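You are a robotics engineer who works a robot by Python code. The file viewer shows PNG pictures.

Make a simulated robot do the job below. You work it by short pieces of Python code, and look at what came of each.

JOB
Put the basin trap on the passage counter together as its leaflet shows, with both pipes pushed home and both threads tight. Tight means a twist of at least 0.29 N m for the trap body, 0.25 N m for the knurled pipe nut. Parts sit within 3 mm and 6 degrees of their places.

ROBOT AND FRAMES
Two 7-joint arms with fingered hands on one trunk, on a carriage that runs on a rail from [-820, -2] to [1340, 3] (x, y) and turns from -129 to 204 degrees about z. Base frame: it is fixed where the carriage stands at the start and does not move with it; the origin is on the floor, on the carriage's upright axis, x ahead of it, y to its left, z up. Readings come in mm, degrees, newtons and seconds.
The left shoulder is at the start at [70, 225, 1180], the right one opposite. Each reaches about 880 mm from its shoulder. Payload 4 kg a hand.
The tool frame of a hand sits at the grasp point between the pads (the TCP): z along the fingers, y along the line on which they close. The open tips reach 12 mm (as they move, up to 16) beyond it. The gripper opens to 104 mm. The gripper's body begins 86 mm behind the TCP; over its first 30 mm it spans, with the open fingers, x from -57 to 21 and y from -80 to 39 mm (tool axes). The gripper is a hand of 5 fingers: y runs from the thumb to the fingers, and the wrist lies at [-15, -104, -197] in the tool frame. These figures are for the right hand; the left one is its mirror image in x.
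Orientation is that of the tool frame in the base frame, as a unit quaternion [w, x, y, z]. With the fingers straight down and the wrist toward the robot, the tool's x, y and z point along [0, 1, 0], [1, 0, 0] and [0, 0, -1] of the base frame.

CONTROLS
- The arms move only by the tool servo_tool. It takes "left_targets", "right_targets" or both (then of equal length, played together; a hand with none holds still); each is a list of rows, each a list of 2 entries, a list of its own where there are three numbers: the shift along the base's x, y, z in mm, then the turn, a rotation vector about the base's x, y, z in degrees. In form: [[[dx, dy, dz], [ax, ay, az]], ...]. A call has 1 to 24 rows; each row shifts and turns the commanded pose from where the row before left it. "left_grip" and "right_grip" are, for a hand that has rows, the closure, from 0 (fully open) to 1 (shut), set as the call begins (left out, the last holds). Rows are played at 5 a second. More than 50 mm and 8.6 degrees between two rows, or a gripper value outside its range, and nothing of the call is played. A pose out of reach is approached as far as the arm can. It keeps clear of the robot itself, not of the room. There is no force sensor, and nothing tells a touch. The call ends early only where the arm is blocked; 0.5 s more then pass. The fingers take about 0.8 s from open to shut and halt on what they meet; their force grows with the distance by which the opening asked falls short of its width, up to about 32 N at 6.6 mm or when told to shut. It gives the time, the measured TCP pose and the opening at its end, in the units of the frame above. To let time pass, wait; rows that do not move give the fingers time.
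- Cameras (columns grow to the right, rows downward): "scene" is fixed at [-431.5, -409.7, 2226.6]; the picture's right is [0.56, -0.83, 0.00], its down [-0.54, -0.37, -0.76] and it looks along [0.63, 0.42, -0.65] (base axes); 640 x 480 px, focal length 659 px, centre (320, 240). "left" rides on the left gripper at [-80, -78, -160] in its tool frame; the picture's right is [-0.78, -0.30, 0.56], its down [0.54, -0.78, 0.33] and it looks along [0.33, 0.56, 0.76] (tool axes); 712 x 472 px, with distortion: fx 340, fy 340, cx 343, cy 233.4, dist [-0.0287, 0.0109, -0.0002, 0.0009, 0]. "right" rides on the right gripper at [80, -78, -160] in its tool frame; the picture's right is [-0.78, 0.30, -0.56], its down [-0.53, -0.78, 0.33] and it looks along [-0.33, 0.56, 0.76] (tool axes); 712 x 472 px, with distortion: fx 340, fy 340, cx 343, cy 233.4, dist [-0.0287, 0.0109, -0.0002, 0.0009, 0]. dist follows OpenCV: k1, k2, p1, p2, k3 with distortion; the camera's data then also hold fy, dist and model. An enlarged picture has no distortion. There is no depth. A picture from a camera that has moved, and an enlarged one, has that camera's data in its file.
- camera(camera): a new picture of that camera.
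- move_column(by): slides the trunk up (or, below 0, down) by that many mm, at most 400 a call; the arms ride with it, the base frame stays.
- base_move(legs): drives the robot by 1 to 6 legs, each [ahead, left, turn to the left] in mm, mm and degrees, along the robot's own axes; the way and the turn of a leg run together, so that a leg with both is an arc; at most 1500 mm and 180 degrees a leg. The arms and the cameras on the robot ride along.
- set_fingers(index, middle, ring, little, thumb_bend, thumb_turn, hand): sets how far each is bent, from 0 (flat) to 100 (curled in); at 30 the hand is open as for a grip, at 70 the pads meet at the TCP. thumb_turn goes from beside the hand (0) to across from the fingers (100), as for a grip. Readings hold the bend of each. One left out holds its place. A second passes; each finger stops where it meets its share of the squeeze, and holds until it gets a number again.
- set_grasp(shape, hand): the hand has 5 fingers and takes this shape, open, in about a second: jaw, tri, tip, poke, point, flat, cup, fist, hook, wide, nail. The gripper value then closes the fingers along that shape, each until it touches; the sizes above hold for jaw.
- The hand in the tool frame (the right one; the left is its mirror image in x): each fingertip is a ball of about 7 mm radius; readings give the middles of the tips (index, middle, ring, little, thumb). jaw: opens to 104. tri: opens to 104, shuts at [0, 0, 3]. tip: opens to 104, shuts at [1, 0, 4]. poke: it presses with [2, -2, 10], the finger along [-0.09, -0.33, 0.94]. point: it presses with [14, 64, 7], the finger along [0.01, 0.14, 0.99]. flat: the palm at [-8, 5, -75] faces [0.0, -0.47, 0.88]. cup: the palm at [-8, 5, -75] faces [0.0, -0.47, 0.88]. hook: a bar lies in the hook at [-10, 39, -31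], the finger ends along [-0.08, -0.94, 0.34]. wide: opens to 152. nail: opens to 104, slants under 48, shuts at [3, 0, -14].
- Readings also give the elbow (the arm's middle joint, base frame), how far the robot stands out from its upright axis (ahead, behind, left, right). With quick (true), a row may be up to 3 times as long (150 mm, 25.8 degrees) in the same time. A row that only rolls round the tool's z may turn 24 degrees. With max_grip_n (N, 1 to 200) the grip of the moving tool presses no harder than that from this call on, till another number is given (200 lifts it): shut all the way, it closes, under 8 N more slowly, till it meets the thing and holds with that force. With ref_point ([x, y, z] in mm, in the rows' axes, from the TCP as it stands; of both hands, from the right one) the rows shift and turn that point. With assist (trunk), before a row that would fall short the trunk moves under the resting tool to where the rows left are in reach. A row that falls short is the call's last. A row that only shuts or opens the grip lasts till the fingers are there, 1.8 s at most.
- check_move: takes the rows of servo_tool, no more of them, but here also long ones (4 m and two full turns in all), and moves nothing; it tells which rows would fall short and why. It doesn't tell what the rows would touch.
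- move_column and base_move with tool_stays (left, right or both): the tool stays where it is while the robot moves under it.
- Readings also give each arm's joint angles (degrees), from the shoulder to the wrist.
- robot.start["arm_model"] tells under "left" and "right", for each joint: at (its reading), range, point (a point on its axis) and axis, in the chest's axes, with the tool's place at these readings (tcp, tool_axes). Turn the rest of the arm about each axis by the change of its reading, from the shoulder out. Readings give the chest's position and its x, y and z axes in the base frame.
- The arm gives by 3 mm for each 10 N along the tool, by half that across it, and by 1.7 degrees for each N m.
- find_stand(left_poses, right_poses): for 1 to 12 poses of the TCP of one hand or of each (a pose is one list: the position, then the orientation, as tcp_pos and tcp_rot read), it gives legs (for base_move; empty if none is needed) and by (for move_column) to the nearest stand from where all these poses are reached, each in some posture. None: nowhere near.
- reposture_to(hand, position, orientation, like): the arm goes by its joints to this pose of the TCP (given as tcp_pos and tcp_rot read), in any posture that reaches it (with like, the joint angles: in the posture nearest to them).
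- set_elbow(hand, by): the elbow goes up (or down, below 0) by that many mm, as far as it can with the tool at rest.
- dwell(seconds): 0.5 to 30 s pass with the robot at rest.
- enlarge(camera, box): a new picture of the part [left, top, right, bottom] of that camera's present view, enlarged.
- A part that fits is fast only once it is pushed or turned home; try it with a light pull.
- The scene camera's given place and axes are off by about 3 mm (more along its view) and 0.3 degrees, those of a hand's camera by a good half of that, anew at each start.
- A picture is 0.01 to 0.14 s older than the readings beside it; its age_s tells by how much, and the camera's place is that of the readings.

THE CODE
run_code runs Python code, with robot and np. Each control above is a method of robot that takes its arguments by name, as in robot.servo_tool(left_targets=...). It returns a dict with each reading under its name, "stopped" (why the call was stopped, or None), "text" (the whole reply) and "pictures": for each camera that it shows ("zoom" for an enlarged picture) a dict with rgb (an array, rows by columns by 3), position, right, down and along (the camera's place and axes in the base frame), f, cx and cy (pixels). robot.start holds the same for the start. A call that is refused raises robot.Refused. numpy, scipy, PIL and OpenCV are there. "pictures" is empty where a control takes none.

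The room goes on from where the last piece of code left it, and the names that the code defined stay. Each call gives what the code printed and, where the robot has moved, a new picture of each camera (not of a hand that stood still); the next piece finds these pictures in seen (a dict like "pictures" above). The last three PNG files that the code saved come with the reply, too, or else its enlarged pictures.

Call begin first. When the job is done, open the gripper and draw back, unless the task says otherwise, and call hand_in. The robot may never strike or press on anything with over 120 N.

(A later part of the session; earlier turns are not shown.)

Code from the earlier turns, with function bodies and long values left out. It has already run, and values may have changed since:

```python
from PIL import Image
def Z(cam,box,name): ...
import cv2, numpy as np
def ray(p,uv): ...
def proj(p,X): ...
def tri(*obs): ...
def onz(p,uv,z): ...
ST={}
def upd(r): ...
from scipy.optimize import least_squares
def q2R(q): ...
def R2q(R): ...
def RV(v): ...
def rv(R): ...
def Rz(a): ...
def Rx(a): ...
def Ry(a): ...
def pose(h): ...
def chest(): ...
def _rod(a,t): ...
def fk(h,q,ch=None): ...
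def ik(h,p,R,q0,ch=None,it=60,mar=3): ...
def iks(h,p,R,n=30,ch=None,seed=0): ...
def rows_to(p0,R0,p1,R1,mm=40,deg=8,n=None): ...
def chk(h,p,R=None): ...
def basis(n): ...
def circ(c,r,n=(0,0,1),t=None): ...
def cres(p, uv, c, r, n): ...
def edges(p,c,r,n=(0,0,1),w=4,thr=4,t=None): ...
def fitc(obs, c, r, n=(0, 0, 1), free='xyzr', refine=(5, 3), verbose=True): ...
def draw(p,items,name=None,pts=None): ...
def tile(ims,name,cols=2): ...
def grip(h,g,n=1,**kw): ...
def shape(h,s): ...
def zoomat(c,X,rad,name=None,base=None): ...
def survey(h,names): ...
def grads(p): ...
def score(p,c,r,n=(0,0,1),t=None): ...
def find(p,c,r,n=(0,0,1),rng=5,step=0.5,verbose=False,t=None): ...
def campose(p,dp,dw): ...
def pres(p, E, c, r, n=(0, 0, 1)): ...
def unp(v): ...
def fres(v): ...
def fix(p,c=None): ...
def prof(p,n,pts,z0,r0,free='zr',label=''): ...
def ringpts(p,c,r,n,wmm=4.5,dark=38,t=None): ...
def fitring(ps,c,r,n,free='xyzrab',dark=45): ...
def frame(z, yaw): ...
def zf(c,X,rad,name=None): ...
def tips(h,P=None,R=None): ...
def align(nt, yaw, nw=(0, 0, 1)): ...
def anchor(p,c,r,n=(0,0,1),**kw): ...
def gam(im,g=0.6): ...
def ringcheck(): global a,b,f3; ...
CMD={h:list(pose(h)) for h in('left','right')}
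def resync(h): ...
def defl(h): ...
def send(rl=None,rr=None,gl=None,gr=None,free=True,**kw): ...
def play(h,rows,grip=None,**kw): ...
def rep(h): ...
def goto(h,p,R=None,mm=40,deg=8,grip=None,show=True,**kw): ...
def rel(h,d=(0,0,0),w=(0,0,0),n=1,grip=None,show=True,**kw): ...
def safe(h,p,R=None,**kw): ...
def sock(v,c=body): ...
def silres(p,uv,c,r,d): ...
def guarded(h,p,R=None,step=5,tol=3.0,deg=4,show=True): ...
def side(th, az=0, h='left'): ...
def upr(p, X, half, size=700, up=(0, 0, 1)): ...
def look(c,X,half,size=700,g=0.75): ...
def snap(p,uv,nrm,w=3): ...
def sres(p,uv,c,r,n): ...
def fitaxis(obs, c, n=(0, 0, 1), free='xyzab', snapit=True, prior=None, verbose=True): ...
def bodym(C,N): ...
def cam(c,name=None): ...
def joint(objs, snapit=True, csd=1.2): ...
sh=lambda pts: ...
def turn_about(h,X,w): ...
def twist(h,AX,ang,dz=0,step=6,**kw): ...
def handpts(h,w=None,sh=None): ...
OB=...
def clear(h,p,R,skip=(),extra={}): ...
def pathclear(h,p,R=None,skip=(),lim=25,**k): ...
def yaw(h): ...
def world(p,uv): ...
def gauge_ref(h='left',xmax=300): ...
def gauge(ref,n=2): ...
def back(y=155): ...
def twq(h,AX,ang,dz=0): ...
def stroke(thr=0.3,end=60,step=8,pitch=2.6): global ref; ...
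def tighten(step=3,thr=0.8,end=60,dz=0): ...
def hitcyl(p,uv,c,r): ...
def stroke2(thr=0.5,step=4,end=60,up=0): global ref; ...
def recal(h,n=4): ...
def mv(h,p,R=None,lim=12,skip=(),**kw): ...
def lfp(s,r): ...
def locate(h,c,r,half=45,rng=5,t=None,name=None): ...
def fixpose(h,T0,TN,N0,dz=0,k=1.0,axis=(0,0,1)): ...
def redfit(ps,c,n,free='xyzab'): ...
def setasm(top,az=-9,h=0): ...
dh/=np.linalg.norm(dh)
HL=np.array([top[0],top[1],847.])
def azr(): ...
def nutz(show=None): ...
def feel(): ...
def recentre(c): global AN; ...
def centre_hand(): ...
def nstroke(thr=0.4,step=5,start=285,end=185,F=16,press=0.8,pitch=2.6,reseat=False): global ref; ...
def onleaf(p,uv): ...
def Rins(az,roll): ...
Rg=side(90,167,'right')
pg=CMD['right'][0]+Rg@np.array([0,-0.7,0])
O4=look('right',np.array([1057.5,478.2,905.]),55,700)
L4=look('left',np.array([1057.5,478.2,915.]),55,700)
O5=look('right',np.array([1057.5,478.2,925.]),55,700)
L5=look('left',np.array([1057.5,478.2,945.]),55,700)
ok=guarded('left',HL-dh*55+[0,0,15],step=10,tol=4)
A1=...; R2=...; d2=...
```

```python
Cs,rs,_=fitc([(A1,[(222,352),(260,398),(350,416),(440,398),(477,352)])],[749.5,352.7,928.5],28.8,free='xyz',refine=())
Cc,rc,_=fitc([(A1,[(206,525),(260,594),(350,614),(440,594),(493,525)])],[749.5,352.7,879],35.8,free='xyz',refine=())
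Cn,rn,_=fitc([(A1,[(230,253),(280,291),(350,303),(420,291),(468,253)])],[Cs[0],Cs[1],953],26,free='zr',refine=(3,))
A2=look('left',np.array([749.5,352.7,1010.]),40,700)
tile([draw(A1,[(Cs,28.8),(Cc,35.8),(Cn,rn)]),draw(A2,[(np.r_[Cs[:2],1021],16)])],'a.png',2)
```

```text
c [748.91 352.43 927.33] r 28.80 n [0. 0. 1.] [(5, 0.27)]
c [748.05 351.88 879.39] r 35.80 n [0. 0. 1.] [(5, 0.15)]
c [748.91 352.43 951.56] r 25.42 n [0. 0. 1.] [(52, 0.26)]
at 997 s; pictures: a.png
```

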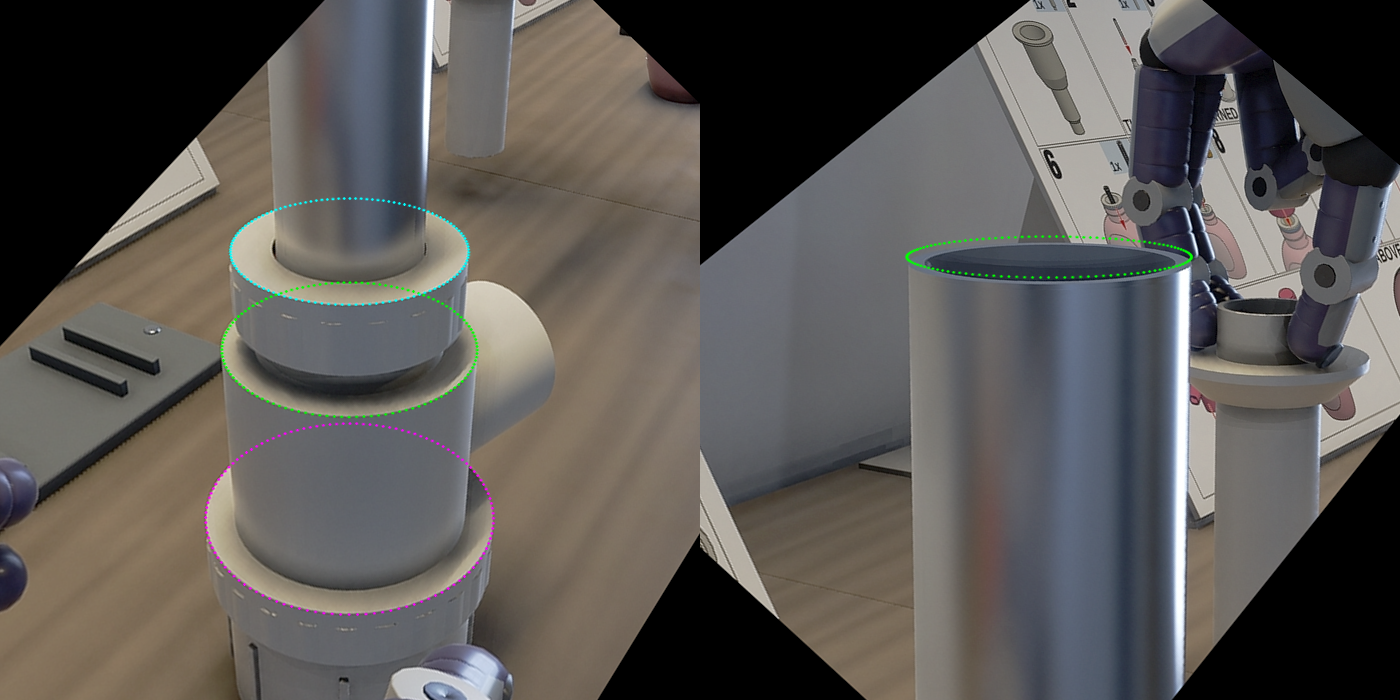

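```python
AXC=np.array([749.0,352.4,905.])
HB=AXC-R2@np.array([0,-1.0,3.0])
goto('left',HB-d2*70,R2,show=False);recal('left',6)
ok=guarded('left',HB,R2,step=8,tol=3.5)
print(ok)
A3=look('left',np.array([760,350,915.]),70,700)
Cs,rs,_=fitc([(A3,None)],[749,352.4,927.8],28.8,free='xy',refine=(6,4,3))
p,R=pose('left');print('axis at 905 in tool',R.T@(np.r_[Cs[:2],905]-p))
draw(A3,[(Cs,28.8)],'a.png');
```

```text
recal left [ 1.36 -0.43 -0.29] [-0.16  0.04  0.01]
left cmd [746.15 352.91 906.27] dev [ 0.45 -1.31 -0.17] [ 0.1   0.08 -0.14] w 82.9 q [-22  19 -25  92 120 -14 -43]
True
c [748.89 351.87 927.8 ] r 28.80 n [0. 0. 1.] [(81, 0.28)]
axis at 905 in tool [ 0.02 -0.13  2.55]
at 1007 s; pictures: scene, left, a.png
```

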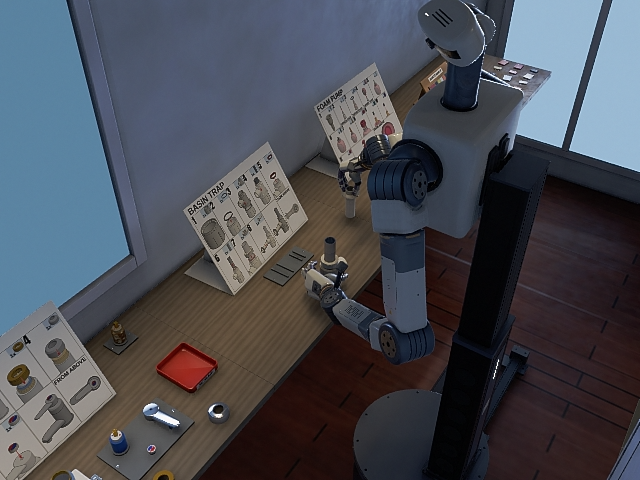

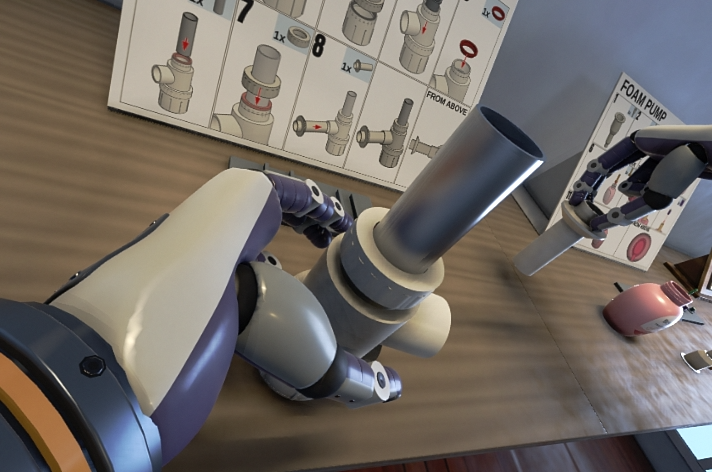

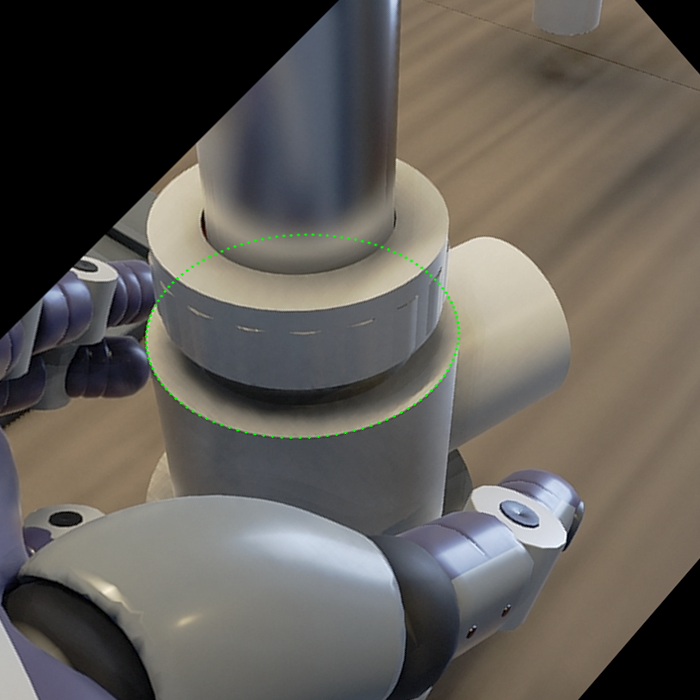

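```python
rel('left',R2@np.array([0,0.8,0]),free=False,show=False)
grip('left',0.35)
grip('left',1,max_grip_n=5);grip('left',1,n=2);print(ST['left_fingertips'])
ref=gauge_ref()
grip('left',1,max_grip_n=14);grip('left',1,n=2)
grip('left',1,max_grip_n=30);grip('left',1,n=2);print(ST['left_fingertips']);rep('left')
print(gauge(ref,2))
A4=look('left',np.array([760,350,945.]),100,700)
Cs,rs,_=fitc([(A4,None)],[749,352.2,927.8],28.8,free='xy',refine=(6,4,3))
Cp,rp,_=fitc([(A4,None)],[749,352.2,951.9],25.4,free='xy',refine=(6,4,3))
draw(A4,[(Cs,28.8),(Cp,25.4),(np.r_[Cs[:2],1020.6],16)],'a.png');
```

```text
[[-8.5, 31.8, 4.7], [8.4, 32.2, 4.0], [25.5, -7.4, -63.0], [35.8, -7.1, -68.7], [0.5, -36.2, 2.9]]
[[-9.0, 31.0, 3.9], [9.4, 32.5, 4.5], [25.1, -4.2, -65.4], [37.1, -5.8, -70.6], [0.5, -33.9, 3.1]]
left cmd [746.01 353.7  906.27] dev [-0.21 -1.   -0.97] [ 0.1   0.08 -0.14] w 43.7 q [-22  19 -25  92 119 -14 -43]
(array([ 0.82, -0.11,  0.46]), array([-0.04,  0.06,  0.12]), 133, np.float64(0.09275984998110708))
c [747.91 351.9  927.8 ] r 28.80 n [0. 0. 1.] [(80, 0.22)]
c [747.95 351.95 951.9 ] r 25.40 n [0. 0. 1.] [(89, 0.24)]
at 1013 s; pictures: scene, left, a.png
```

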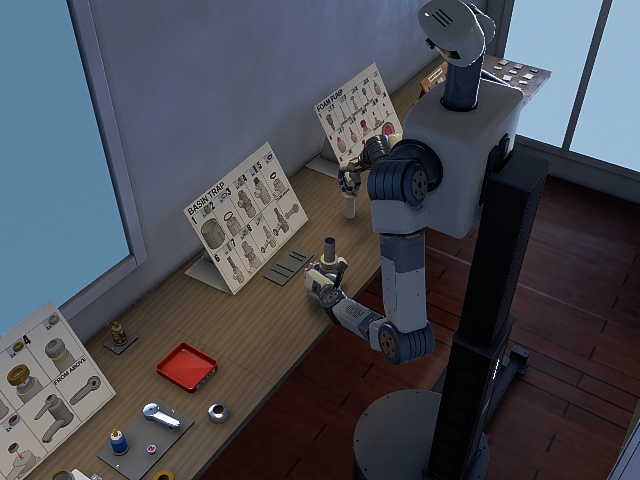

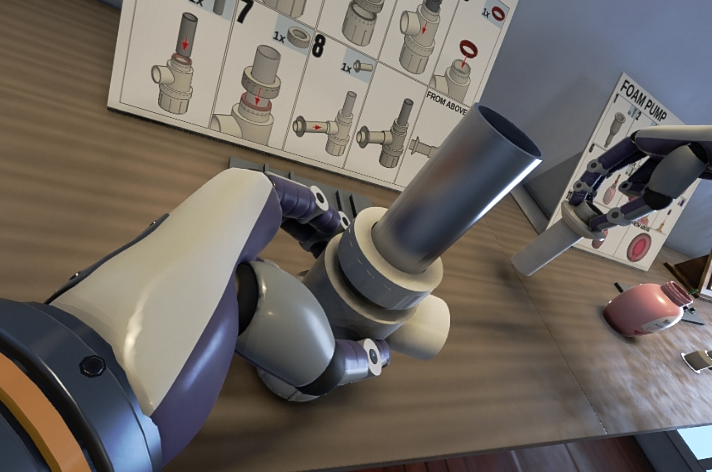

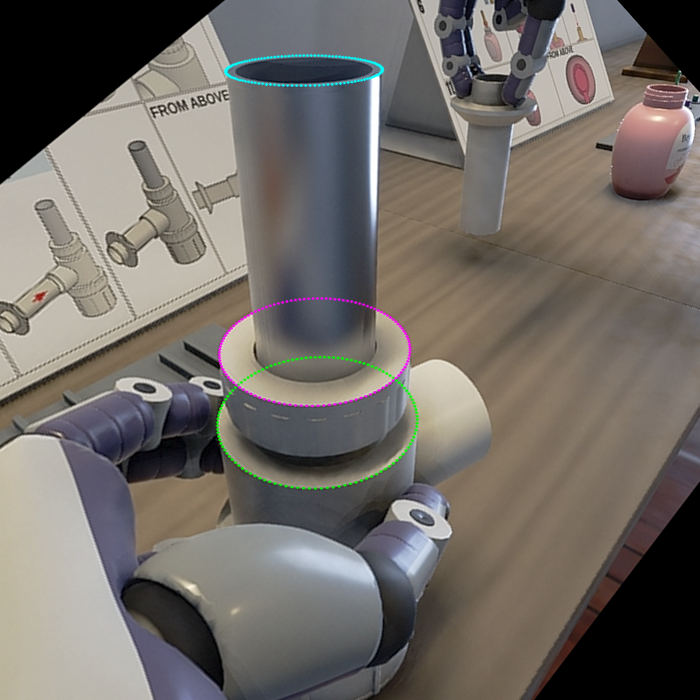

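```python
def tv(X,half,size=700,h='right'):
    p,R=pose(h);return look(h,p+R@np.array(X,float),half,size)
def inhand(name,h='right',box=[200,200,420,420]):
    return Z(h,box,name)
I0=inhand('i0.png')
mv('right',[1000,400,965],Rg,mm=25)
mv('right',[1000,400,955],side(45,167,'right'),mm=20,deg=5)
I1=inhand('i1.png');print(ST['right_fingertips'])
mv('right',[1000,400,930],side(0,167,'right'),mm=20,deg=5)
I2=inhand('i2.png');print(ST['right_fingertips'])
tile([I0,I1,I2],'a.png',3)
```

```text
clear right {}
right cmd [999.86 400.16 965.19] dev [-0.96  1.14  1.31] [-0.12 -0.19  0.03] w 22.5 q [  8  48 -52 122  -2 -75  77]
clear right {}
right cmd [999.95 400.11 954.94] dev [-0.35  0.79 -0.44] [-0.17  0.09 -0.08] w 22.4 q [-15  56 -33 108  -5 -10 105]
[[8.3, 15.6, 4.1], [-8.0, 18.4, 3.3], [-26.1, -3.7, -65.6], [-37.5, -4.7, -70.9], [0.1, -21.2, 3.3]]
clear right {}
right cmd [999.89 400.09 930.04] dev [-0.79  0.61  0.26] [-0.09 -0.13  0.22] w 22.1 q [ -9  36 -31  66   0  52 115]
[[8.2, 15.3, 3.9], [-8.0, 18.4, 3.3], [-26.1, -3.7, -65.6], [-37.5, -4.7, -70.9], [0.1, -21.2, 3.3]]
at 1019 s; pictures: scene, right, i0.png, i1.png, i2.png
```

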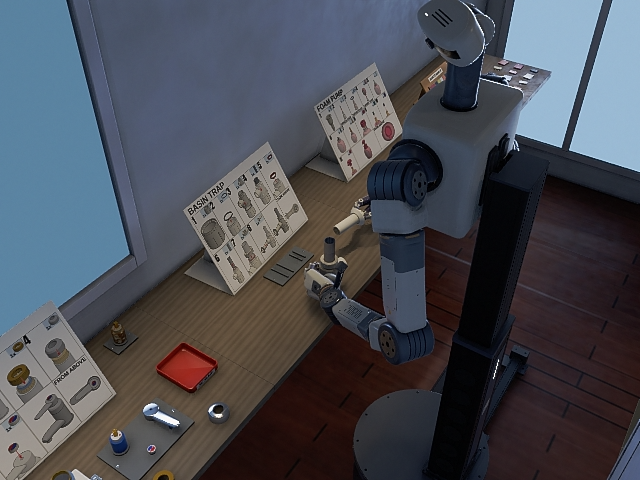

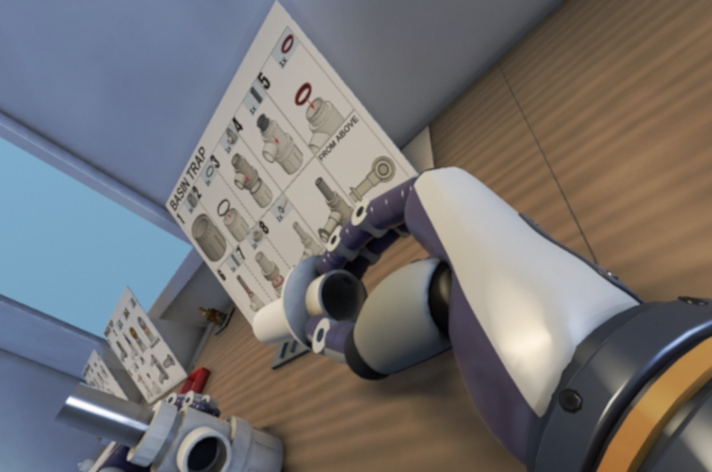

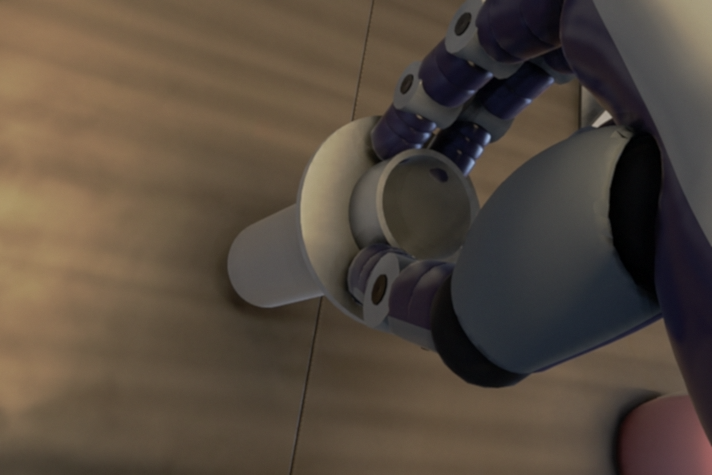

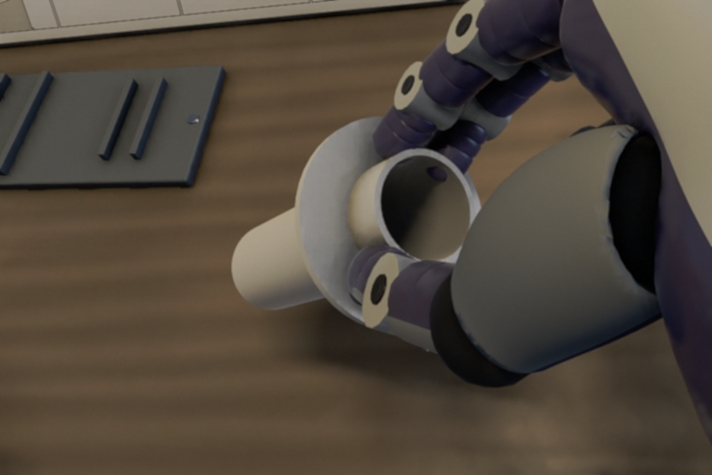

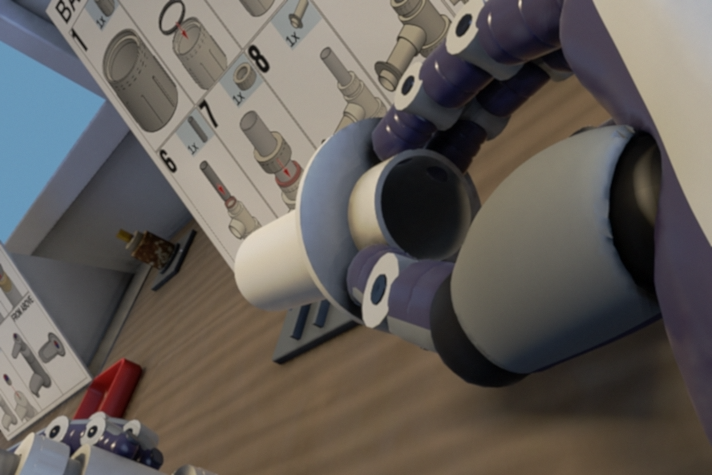

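```python
AXS=np.array([748.3,352.2,902.0]);ds=Rz(-13)@np.array([1.,0,0])
Ri=side(-1.5,167,'right')
mv('right',AXS+ds*(55+106+45)+[0,0,0],Ri,mm=20)
recal('right',4)
guarded('right',AXS+ds*(55+106+22),Ri,step=8,tol=4)
def views(X,hl=75,hr=50):
    return look('left',X,hl,700),look('right',X,hr,700)
VL,VR=views(AXS+ds*100,90,55)
tile([VL,VR],'a.png',2)
```

```text
clear right {}
right cmd [948.94 305.97 902.09] dev [-0.54  0.73  0.61] [ 0.03  0.33 -0.13] w 22.1 q [-19  30 -31  66   1  57 105]
recal right [-0.39  0.58 -0.01] [ 0.01  0.16 -0.13]
right cmd [926.61 311.03 902.  ] dev [-0.01  0.17 -0.4 ] [ 0.01  0.21 -0.15] w 22.6 q [-18  28 -31  67   0  55 104]
at 1024 s; pictures: scene, right, a.png
```

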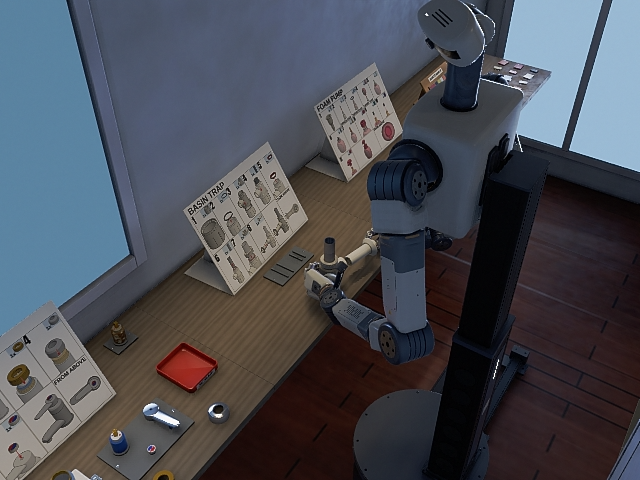

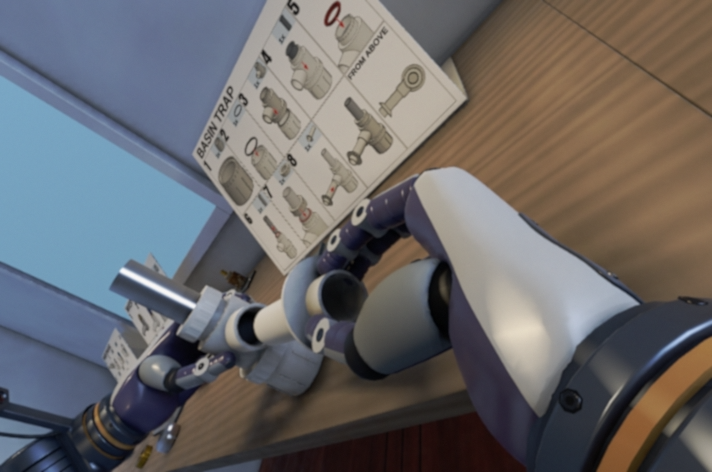

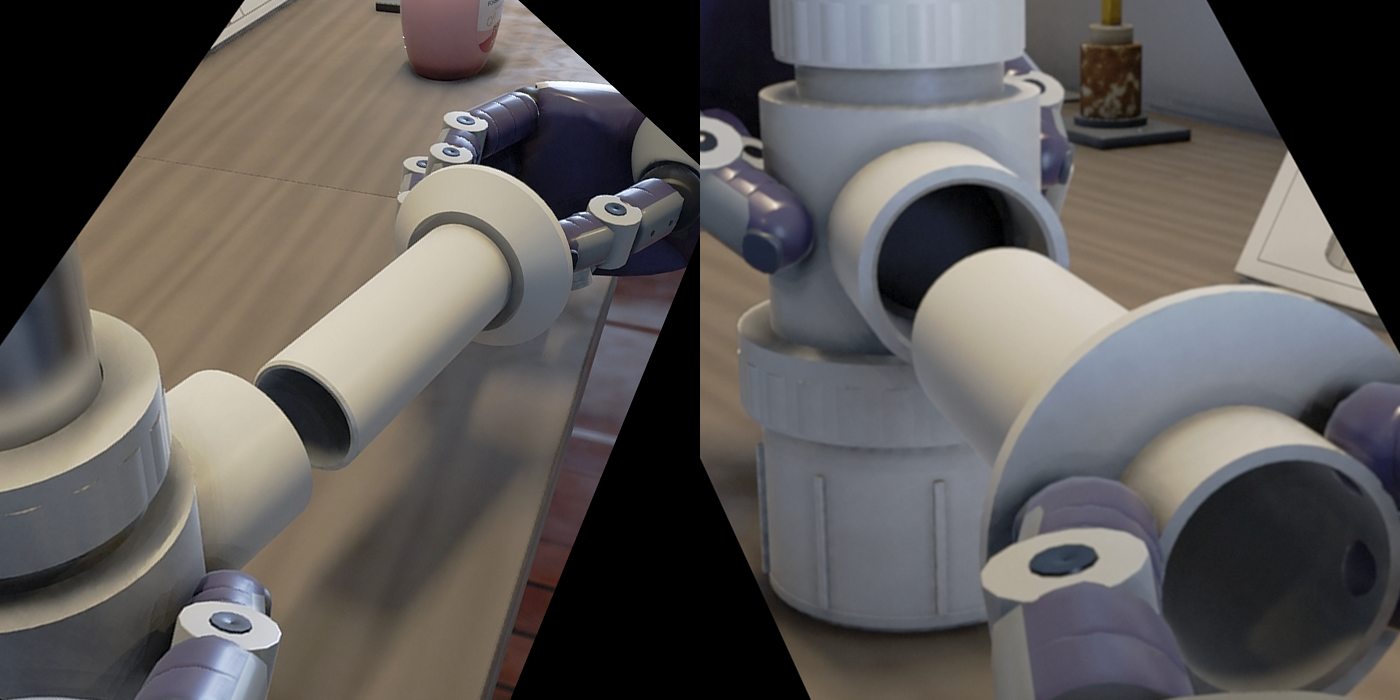

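```python
def bodyfeat(b):
    # b: x,y,z(socket height),az,tx,ty
    up=np.array([np.radians(b[4]),np.radians(b[5]),1.]);up/=np.linalg.norm(up);d=Rz(b[3])@np.array([1.,0,0]);d-=up*(d@up);d/=np.linalg.norm(d);c=np.array(b[:3])
    return dict(mouth=('c',c+d*55,19.7,d),socks=('s',c+d*45,19.7,d),shoulder=('c',c+up*26.6,28.8,up),barrel=('s',c,28.8,up),nut=('c',c+up*50.8,25.4,up),inl=('s',c+up*80,16,up),inltop=('c',c+up*119.3,16,up),collar=('c',c-up*22.3,35.8,up)),c+d*55,d
def pipefeat(q):
    # q: tip x,y,z, az, elev
    d=Rz(q[3])@np.array([np.cos(np.radians(q[4])),0,np.sin(np.radians(q[4]))]);c=np.array(q[:3])
    return dict(tipin=('c',c,14,d),tipout=('c',c+d*1.0,16,d),pipes=('s',c+d*40,16,d),flange=('c',c+d*93.9,30.05,d),flangef=('c',c+d*91.2,30.05,d),endout=('c',c+d*108.6,16,d),endin=('c',c+d*108.6,14,d),cone=('c',c+d*81.5,19,d)),c,d
def fres(p,f,u,shift):
    k,c,r,n=f;u=np.array(u,float)
    return cres(p,u,c-shift,r,n) if k=='c' else sres(p,u,c-shift,r,n)
def fit2(obs,b0,q0,snaps=(3,),bsd=(2,2,1,5,.5,.5),qsd=(5,5,5,5,5),verbose=True):
    # obs: (pic,camidx,feature,pts)
    v0=np.r_[b0,q0,np.zeros(6)];sd=np.r_[bsd,qsd,[1.2]*6]
    def F(v): return {**bodyfeat(v[:6])[0],**pipefeat(v[6:11])[0]}
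    def f(v):
        Fe=F(v);return np.concatenate([fres(p,Fe[n],u,v[11+3*i:14+3*i])/0.8 for p,i,n,u in obs]+[(v-v0)/sd])
    s=least_squares(f,v0,loss='soft_l1');v=s.x
    for w in snaps:
        Fe=F(v);no=[]
        for p,i,n,u in obs:
            u=np.array(u,float);g0=lambda uu:fres(p,Fe[n],uu,v[11+3*i:14+3*i]);r0=g0(u);g=np.c_[g0(u+[.3,0])-r0,g0(u+[0,.3])-r0];g/=np.linalg.norm(g,axis=1)[:,None]+1e-9
            no.append((p,i,n,snap(p,u,g,w)))
        obs=no;s=least_squares(f,v,loss='soft_l1');v=s.x
    Fe=F(v);_,M,d=bodyfeat(v[:6]);_,T,n=pipefeat(v[6:11]);e=T-M;lat=np.cross([0,0,1],d)
    if verbose:
        print('body',v[:6],'pipe',v[6:11],'shifts',v[11:])
        print([(n_,round(float(np.abs(fres(p,Fe[n_],u,v[11+3*i:14+3*i])).mean()),1)) for p,i,n_,u in obs])
        print('gap %.2f lat %.2f up %.2f | daz %.2f delev %.2f'%(e@d,e@lat,e@np.cross(d,lat),v[9]-v[3],v[10]-np.degrees(np.arcsin(d[2]))),'sd',np.sqrt(np.diag(np.linalg.inv(s.jac.T@s.jac)))[[3,9,10]])
    return v,obs
def show2(v,pics,name):
    Fe={**bodyfeat(v[:6])[0],**pipefeat(v[6:11])[0]};ims=[]
    for p,i in pics: ims.append(draw(p,[(f[1]-v[11+3*i:14+3*i],f[2],f[3]) for f in Fe.values() if f[0]=='c']))
    tile(ims,name,2)
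obs=[(VL,0,'mouth',[(212,370),(250,382),(285,415),(305,455),(312,485)]),
(VL,0,'socks',[(178,385),(190,376),(270,543),(250,560)]),
(VL,0,'tipin',[(275,367),(310,378),(340,408),(352,440),(335,465)]),
(VL,0,'pipes',[(290,337),(350,292),(410,247),(390,422),(440,370),(480,329)]),
(VL,0,'flangef',[(398,225),(560,320),(530,343),(497,345)]),
(VL,0,'flange',[(440,170),(480,166),(530,187),(563,230)]),
(VL,0,'shoulder',[(197,480),(180,535),(140,572),(80,598),(20,615)]),
(VL,0,'nut',[(160,380),(150,430),(110,470),(50,500),(130,325)]),
(VR,1,'mouth',sh([(858,270),(875,210),(920,176),(970,167),(1025,183),(1062,225),(868,320),(895,352)])),
(VR,1,'socks',sh([(838,272),(850,290)])),
(VR,1,'tipout',sh([(912,340),(920,305),(950,265),(1000,246),(920,380)])),
(VR,1,'pipes',sh([(1070,270),(1110,299),(950,420),(985,458)])),
(VR,1,'flange',sh([(987,540),(1005,470),(1050,400),(1130,325),(1240,291),(1330,308)])),
(VR,1,'endin',sh([(1165,590),(1190,520),(1250,470),(1310,461),(1370,495)])),
(VR,1,'barrel',sh([(761,120),(764,170),(1040,120),(1039,165)])),
]
v,ob=fit2(obs,[748.3,352.2,902,-13,0,0],list(AXS+ds*77)+[-13,0])
show2(v,[(VL,0),(VR,1)],'a.png')
```

```text
body [747.1  353.48 902.35 -15.89  -1.79  -3.3 ] pipe [822.01 333.61 896.71 -12.5    0.49] shifts [-0.21  0.52  0.25  0.78 -1.06 -0.57]
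[('mouth', 0.5), ('socks', 0.2), ('tipin', 1.5), ('pipes', 1.5), ('flangef', 2.2), ('flange', 0.6), ('shoulder', 13.5), ('nut', 2.8), ('mouth', 1.1), ('socks', 1.3), ('tipout', 0.5), ('pipes', 1.5), ('flange', 1.3), ('endin', 0.5), ('barrel', 1.9)]
gap 22.40 lat 1.47 up -6.74 | daz 3.39 delev -0.32 sd [0.21 0.07 0.07]
at 1024 s; pictures: a.png
```

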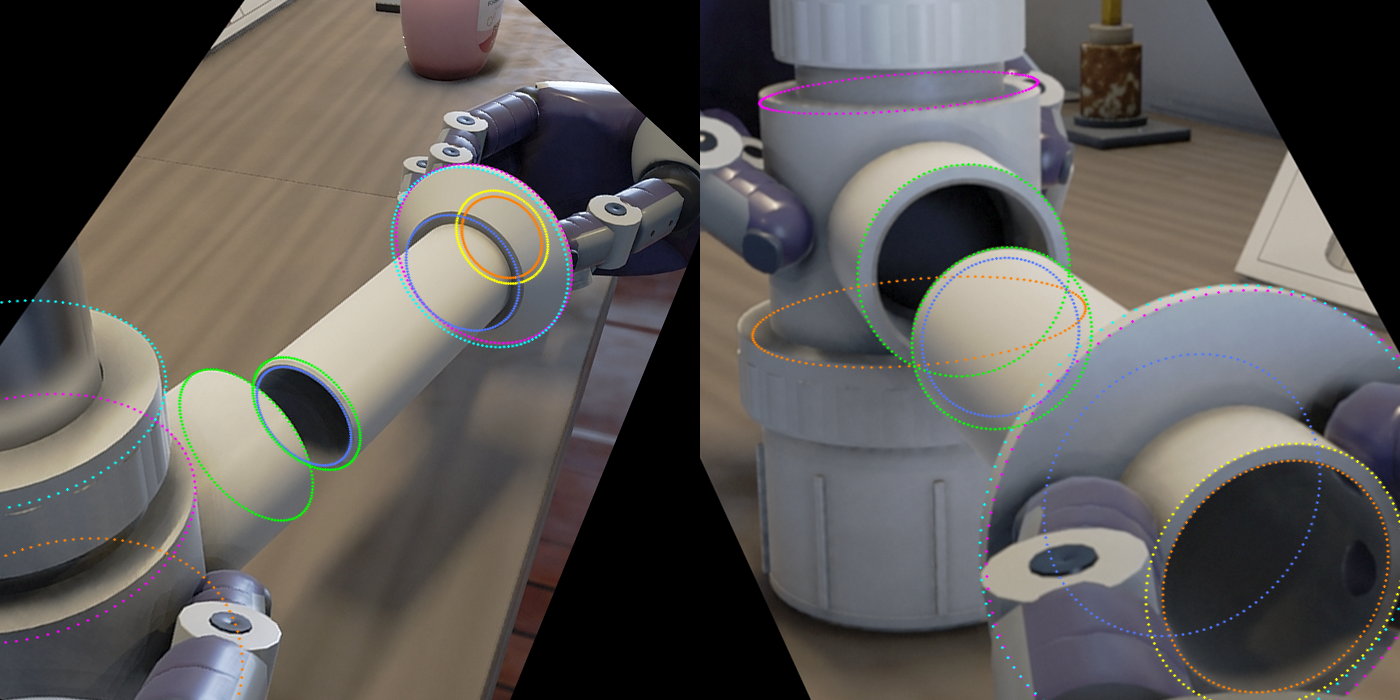

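```python
def good(p,c,r,n=(0,0,1),k=16):
    E=edges(p,np.array(c),r,n,w=2);res=cres(p,E,np.array(c),r,n);E=E[np.abs(res)<0.7];return E[np.linspace(0,len(E)-1,min(k,len(E))).astype(int)]
Ci,_,_=fitc([(A4,None)],[747.9,351.9,1020.6],16,free='xy',refine=(3,2))
bodyobs=[(A4,0,'shoulder',good(A4,Cs,28.8)),(A4,0,'nut',good(A4,Cp,25.4)),(A4,0,'inltop',good(A4,Ci,16,k=10))]
obs2=[o for o in obs if o[2] not in('shoulder','nut')]+bodyobs
v,ob=fit2(obs2,[748.3,352.2,901.5,-13,0,0],list(AXS+ds*77)+[-13,0],snaps=(3,2))
show2(v,[(VL,0),(VR,1)],'a.png')
```

```text
c [ 748.22  352.19 1020.6 ] r 16.00 n [0. 0. 1.] [(43, 0.96)]
body [747.25 352.63 902.11 -14.39  -0.3   -0.49] pipe [822.88 333.9  896.   -12.54   0.51] shifts [-0.61  0.54  0.39  1.36 -0.68 -1.36]
[('mouth', 0.6), ('socks', 0.8), ('tipin', 2.1), ('pipes', 1.5), ('flangef', 2.1), ('flange', 0.8), ('mouth', 1.2), ('socks', 4.3), ('tipout', 0.6), ('pipes', 1.6), ('flange', 1.5), ('endin', 0.5), ('barrel', 0.9), ('shoulder', 0.5), ('nut', 0.6), ('inltop', 0.7)]
gap 22.89 lat 0.66 up -6.34 | daz 1.85 delev 0.34 sd [0.17 0.07 0.07]
at 1024 s; pictures: a.png
```

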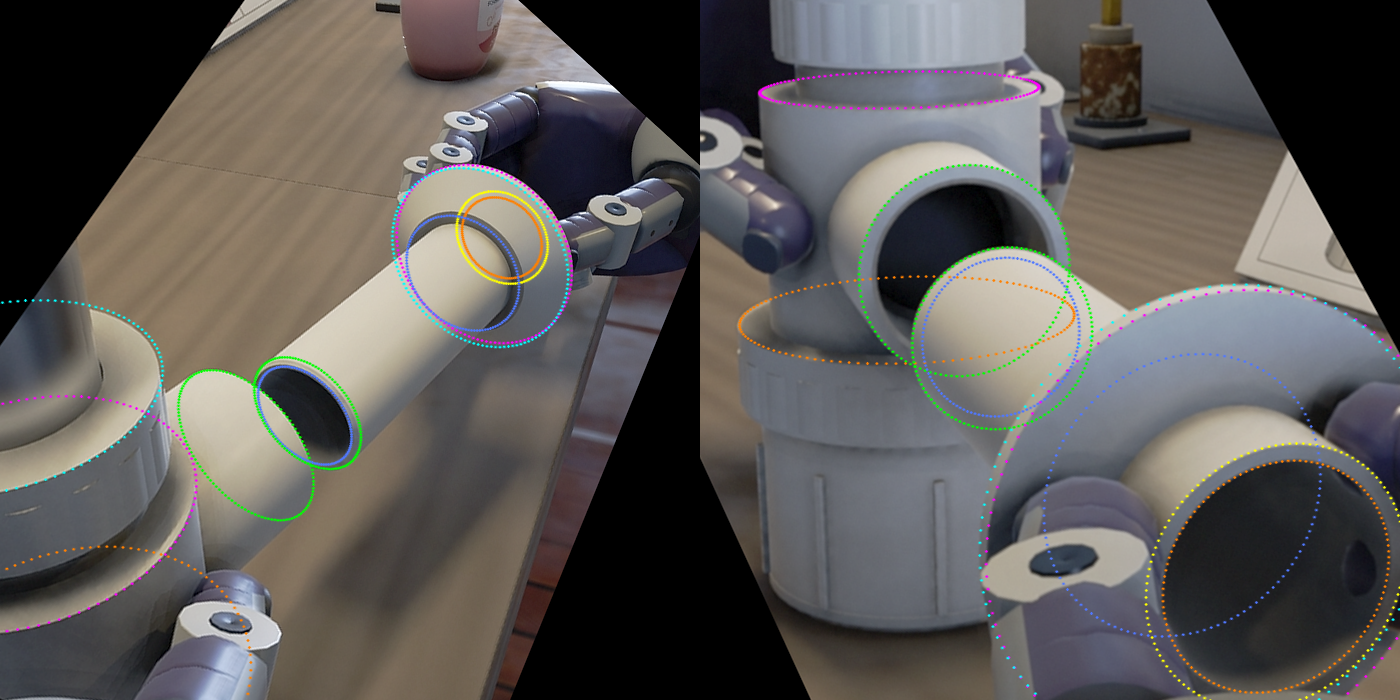

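```python
def correct(v,gap):
    _,M,d=bodyfeat(v[:6]);_,T,n=pipefeat(v[6:11]);w=np.degrees(np.cross(n,d))
    p,R=turn_about('right',T,w);return p+(M+d*gap-T),R,d,M
p,R,ds,MO=correct(v,15)
guarded('right',p,R,step=4,tol=4)
guarded('right',p-ds*7,R,step=4,tol=4)
VL=look('left',MO+ds*15,45,700);VR=look('right',MO+ds*10,32,700)
VL2,VR2=views(AXS+ds*100,90,55)
vv=v.copy();vv[6:9]=MO+ds*8;vv[9]=v[3];vv[10]=np.degrees(np.arcsin(ds[2]))
tile([VL,VR],'b.png',2)
show2(vv,[(VL,0),(VR,1),(VL2,0),(VR2,1)],'a.png');print(ST['right_fingertips'])
```

```text
right cmd [918.02 309.01 907.69] dev [ 0.68 -1.31  0.91] [-0.18 -0.1   0.15] w 22.6 q [-20  27 -30  70   1  53 102]
right cmd [911.24 310.75 907.67] dev [ 1.06 -0.25 -0.37] [-0.18 -0.1   0.15] w 22.5 q [-20  27 -31  70   1  52 101]
[[9.2, 15.3, 3.9], [-9.4, 18.5, 5.1], [-26.1, -3.7, -65.6], [-37.5, -4.7, -70.9], [-0.1, -21.1, 3.1]]
at 1028 s; pictures: scene, right, b.png, a.png
```

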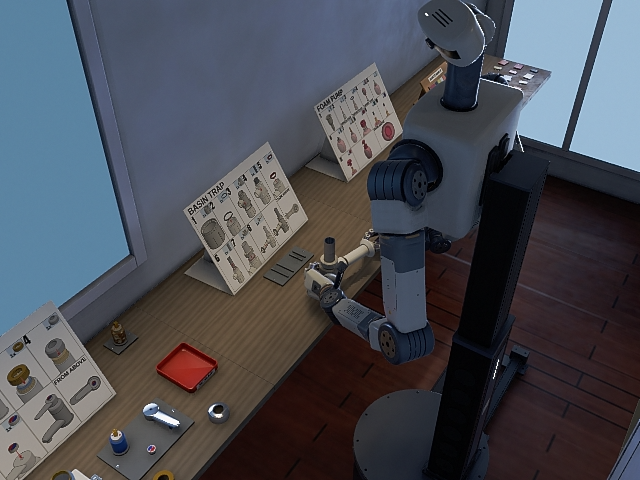

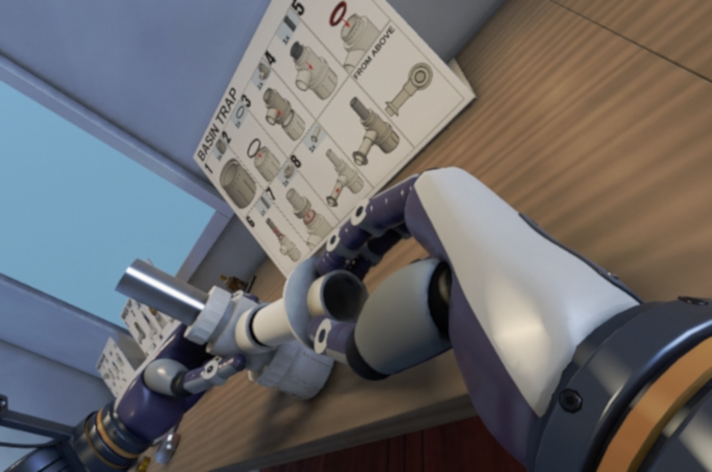

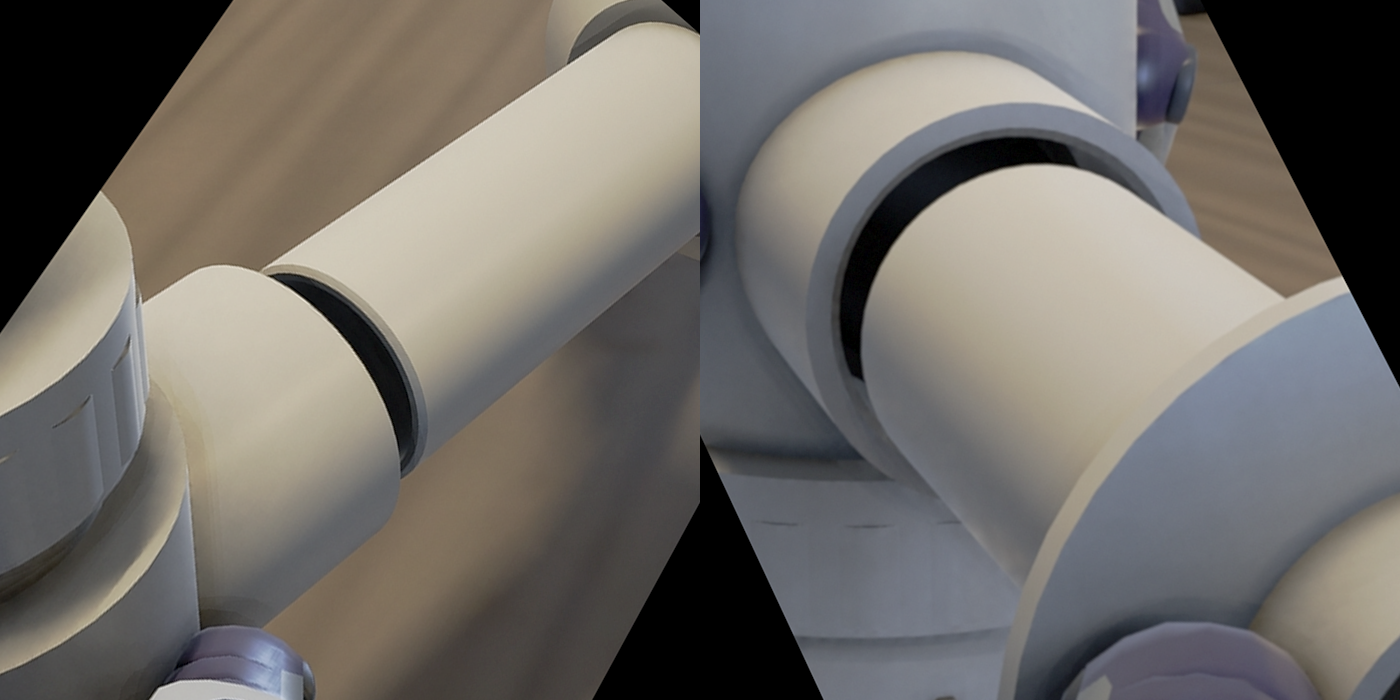

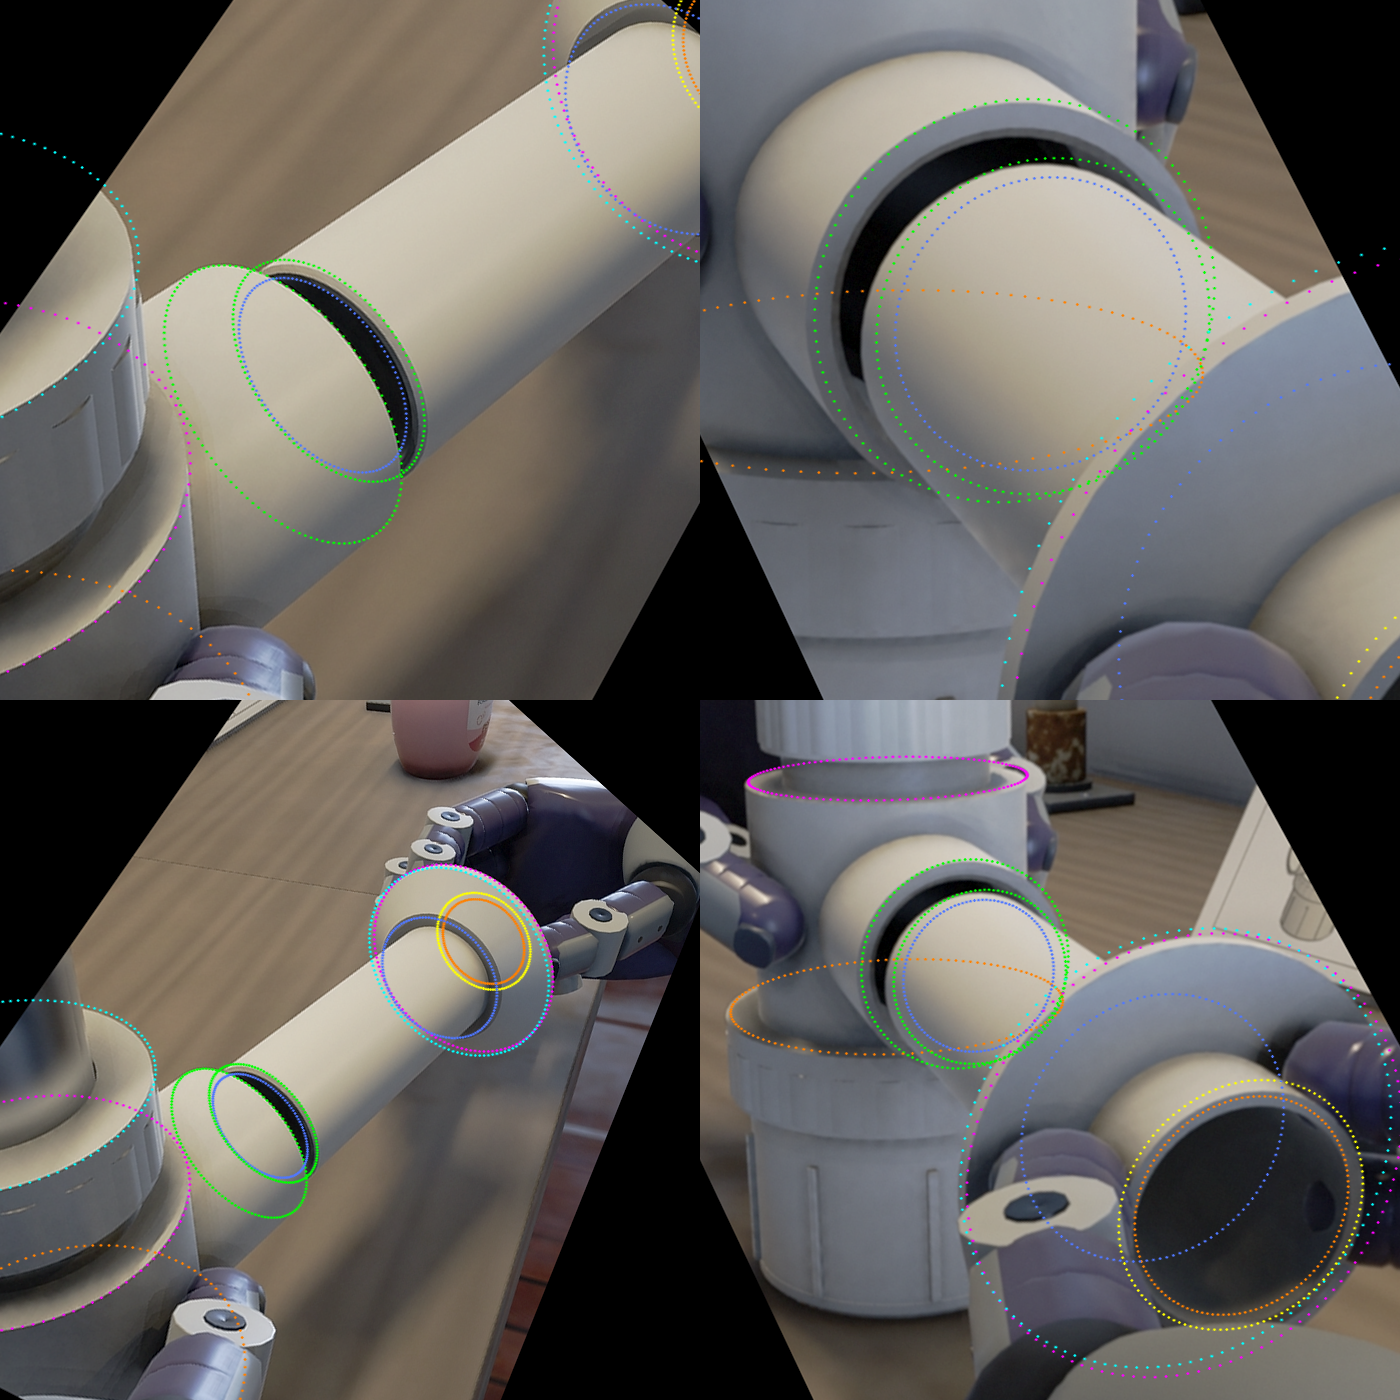

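```python
def pipefeat(q):
    d=Rz(q[3])@np.array([np.cos(np.radians(q[4])),0,np.sin(np.radians(q[4]))]);c=np.array(q[:3])
    return dict(tipin=('c',c,14.2,d),tipout=('c',c,16,d),pipes=('s',c+d*40,16,d),flange=('c',c+d*93.9,30.05,d),flangef=('c',c+d*91.2,30.05,d),endout=('c',c+d*108.6,16,d),endin=('c',c+d*108.6,14.1,d),cone=('c',c+d*81.5,19,d)),c,d
obs=[(VL,0,'mouth',[(222,265),(260,273),(310,304),(350,350),(385,415),(399,470),(396,510)]),
(VL,0,'socks',[(160,291),(185,275),(290,607),(330,576),(370,544)]),
(VL,0,'tipout',[(290,264),(330,278),(380,322),(412,375),(427,425),(418,465)]),
(VL,0,'tipin',[(290,273),(330,290),(375,332),(405,385),(413,430)]),
(VL,0,'pipes',[(300,245),(400,178),(500,111),(560,71),(450,440),(530,374),(610,308),(690,242)]),
(VR,1,'mouth',sh([(806,320),(815,260),(850,193),(910,138),(970,111),(1030,102),(1090,114),(1150,155),(1185,205),(815,380)])),
(VR,1,'socks',sh([(760,312),(785,353),(1040,76),(1075,98)])),
(VR,1,'tipout',sh([(861,335),(875,275),(915,218),(975,178),(1040,163),(1095,173),(868,390)])),
(VR,1,'pipes',sh([(1160,212),(1220,254),(1275,292),(920,473),(970,530),(1015,580)])),
(VR,1,'flange',sh([(1030,640),(1075,525),(1150,425),(1250,342),(1320,305)])),
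]+bodyobs
q0=list(MO+ds*8)+[v[3],0.]
v2,ob=fit2(obs,v[:6],q0,snaps=(4,2),qsd=(3,3,3,2,2))
show2(v2,[(VL,0),(VR,1)],'a.png')
```

```text
body [747.11 352.32 902.31 -14.37  -0.29  -0.54] pipe [808.52 336.06 902.12 -13.91  -0.04] shifts [-0.79  0.11  0.63  0.8   0.14 -1.09]
[('mouth', 0.2), ('socks', 1.1), ('tipout', 1.6), ('tipin', 2.6), ('pipes', 0.3), ('mouth', 0.3), ('socks', 4.5), ('tipout', 0.2), ('pipes', 0.9), ('flange', 0.2), ('shoulder', 0.6), ('nut', 0.5), ('inltop', 0.8)]
gap 8.52 lat -0.51 up -0.34 | daz 0.46 delev -0.18 sd [0.2  0.04 0.04]
at 1028 s; pictures: a.png
```

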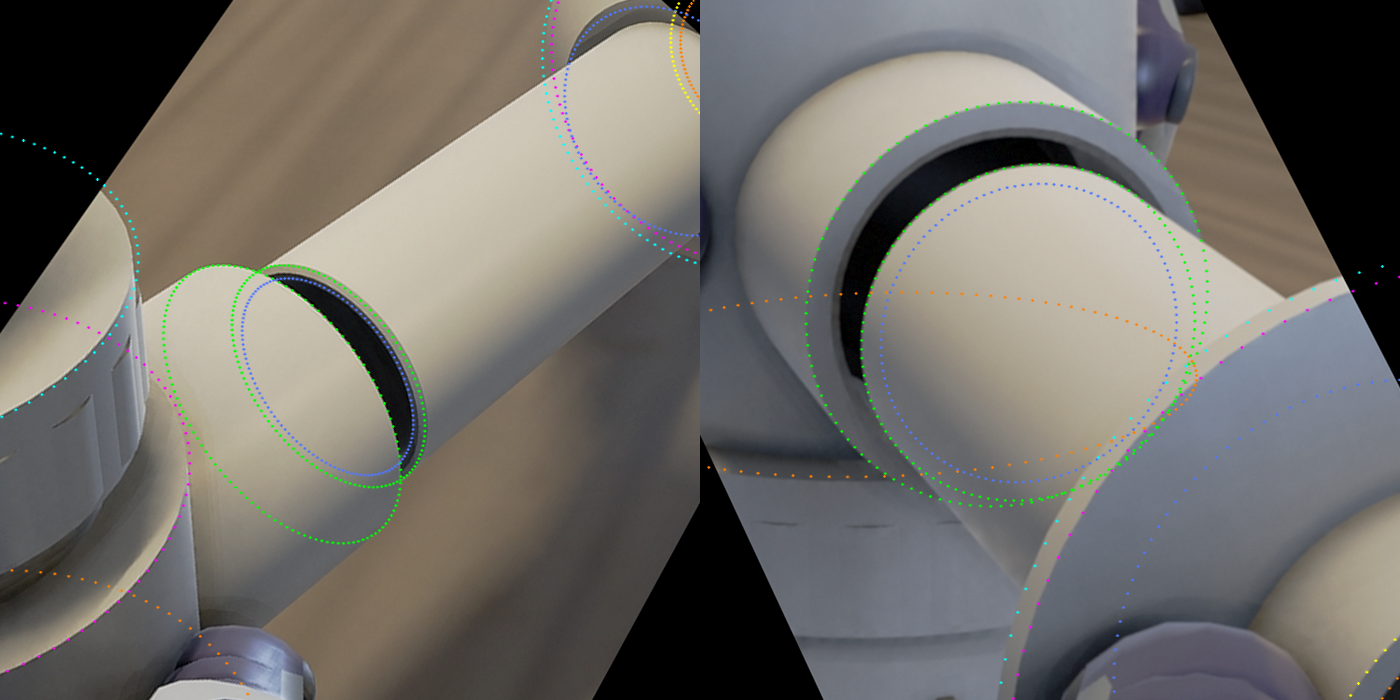

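```python
p,R,ds,MO=correct(v2,4)
guarded('right',p,R,step=3,tol=4)
P0=p-ds*4;RI=R.copy()   # TCP place at which the tip is level with the mouth
ref=gauge_ref()
def push(depths,lim=2.0):
    for dep in depths:
        goto('right',P0-ds*dep,RI,show=False,free=False);g=gauge(ref,1);d,w=defl('right')
        print('dep %.1f left give %.2f'%(dep,-g[0]@ds),g[0],g[1],'right lag %.1f'%(d@ds),d,w,ST['right_grip_width'])
        if np.linalg.norm(g[0])>lim or np.linalg.norm(d)>lim+3.5: print('STOP');return False
    return True
push([-2,0,2,4,6],lim=1.2)
VL=look('left',MO+ds*35,65,700);VR=look('right',MO+ds*30,45,700)
tile([VL,VR],'b.png',2)
```

```text
right cmd [906.77 311.54 908.34] dev [ 1.03 -0.24 -0.54] [ 0.01 -0.02  0.28] w 22.6 q [-20  26 -30  71   1  52 101]
dep -2.0 left give 0.22 [-0.23 -0.   -0.12] [ 0.   -0.   -0.06] right lag -0.4 [-0.33  0.37  1.27] [ 0.01 -0.02  0.28] 22.6
dep 0.0 left give 0.17 [-0.18 -0.02 -0.12] [ 0.01  0.01 -0.04] right lag 0.5 [ 0.61  0.17 -0.33] [ 0.01 -0.02  0.28] 22.6
dep 2.0 left give 0.29 [-0.3  -0.02 -0.15] [ 0.01  0.   -0.06] right lag 0.1 [ 0.25  0.57 -1.22] [ 0.01 -0.02  0.28] 22.6
dep 4.0 left give 0.32 [-0.33 -0.01 -0.18] [ 0.01 -0.   -0.07] right lag 0.6 [ 0.58 -0.22 -1.02] [ 0.01 -0.02  0.28] 22.6
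dep 6.0 left give 0.26 [-0.28 -0.06 -0.17] [ 0.01  0.   -0.06] right lag 1.1 [ 1.22  0.28 -0.21] [ 0.01 -0.02  0.28] 22.0
at 1032 s; pictures: scene, right, b.png
```

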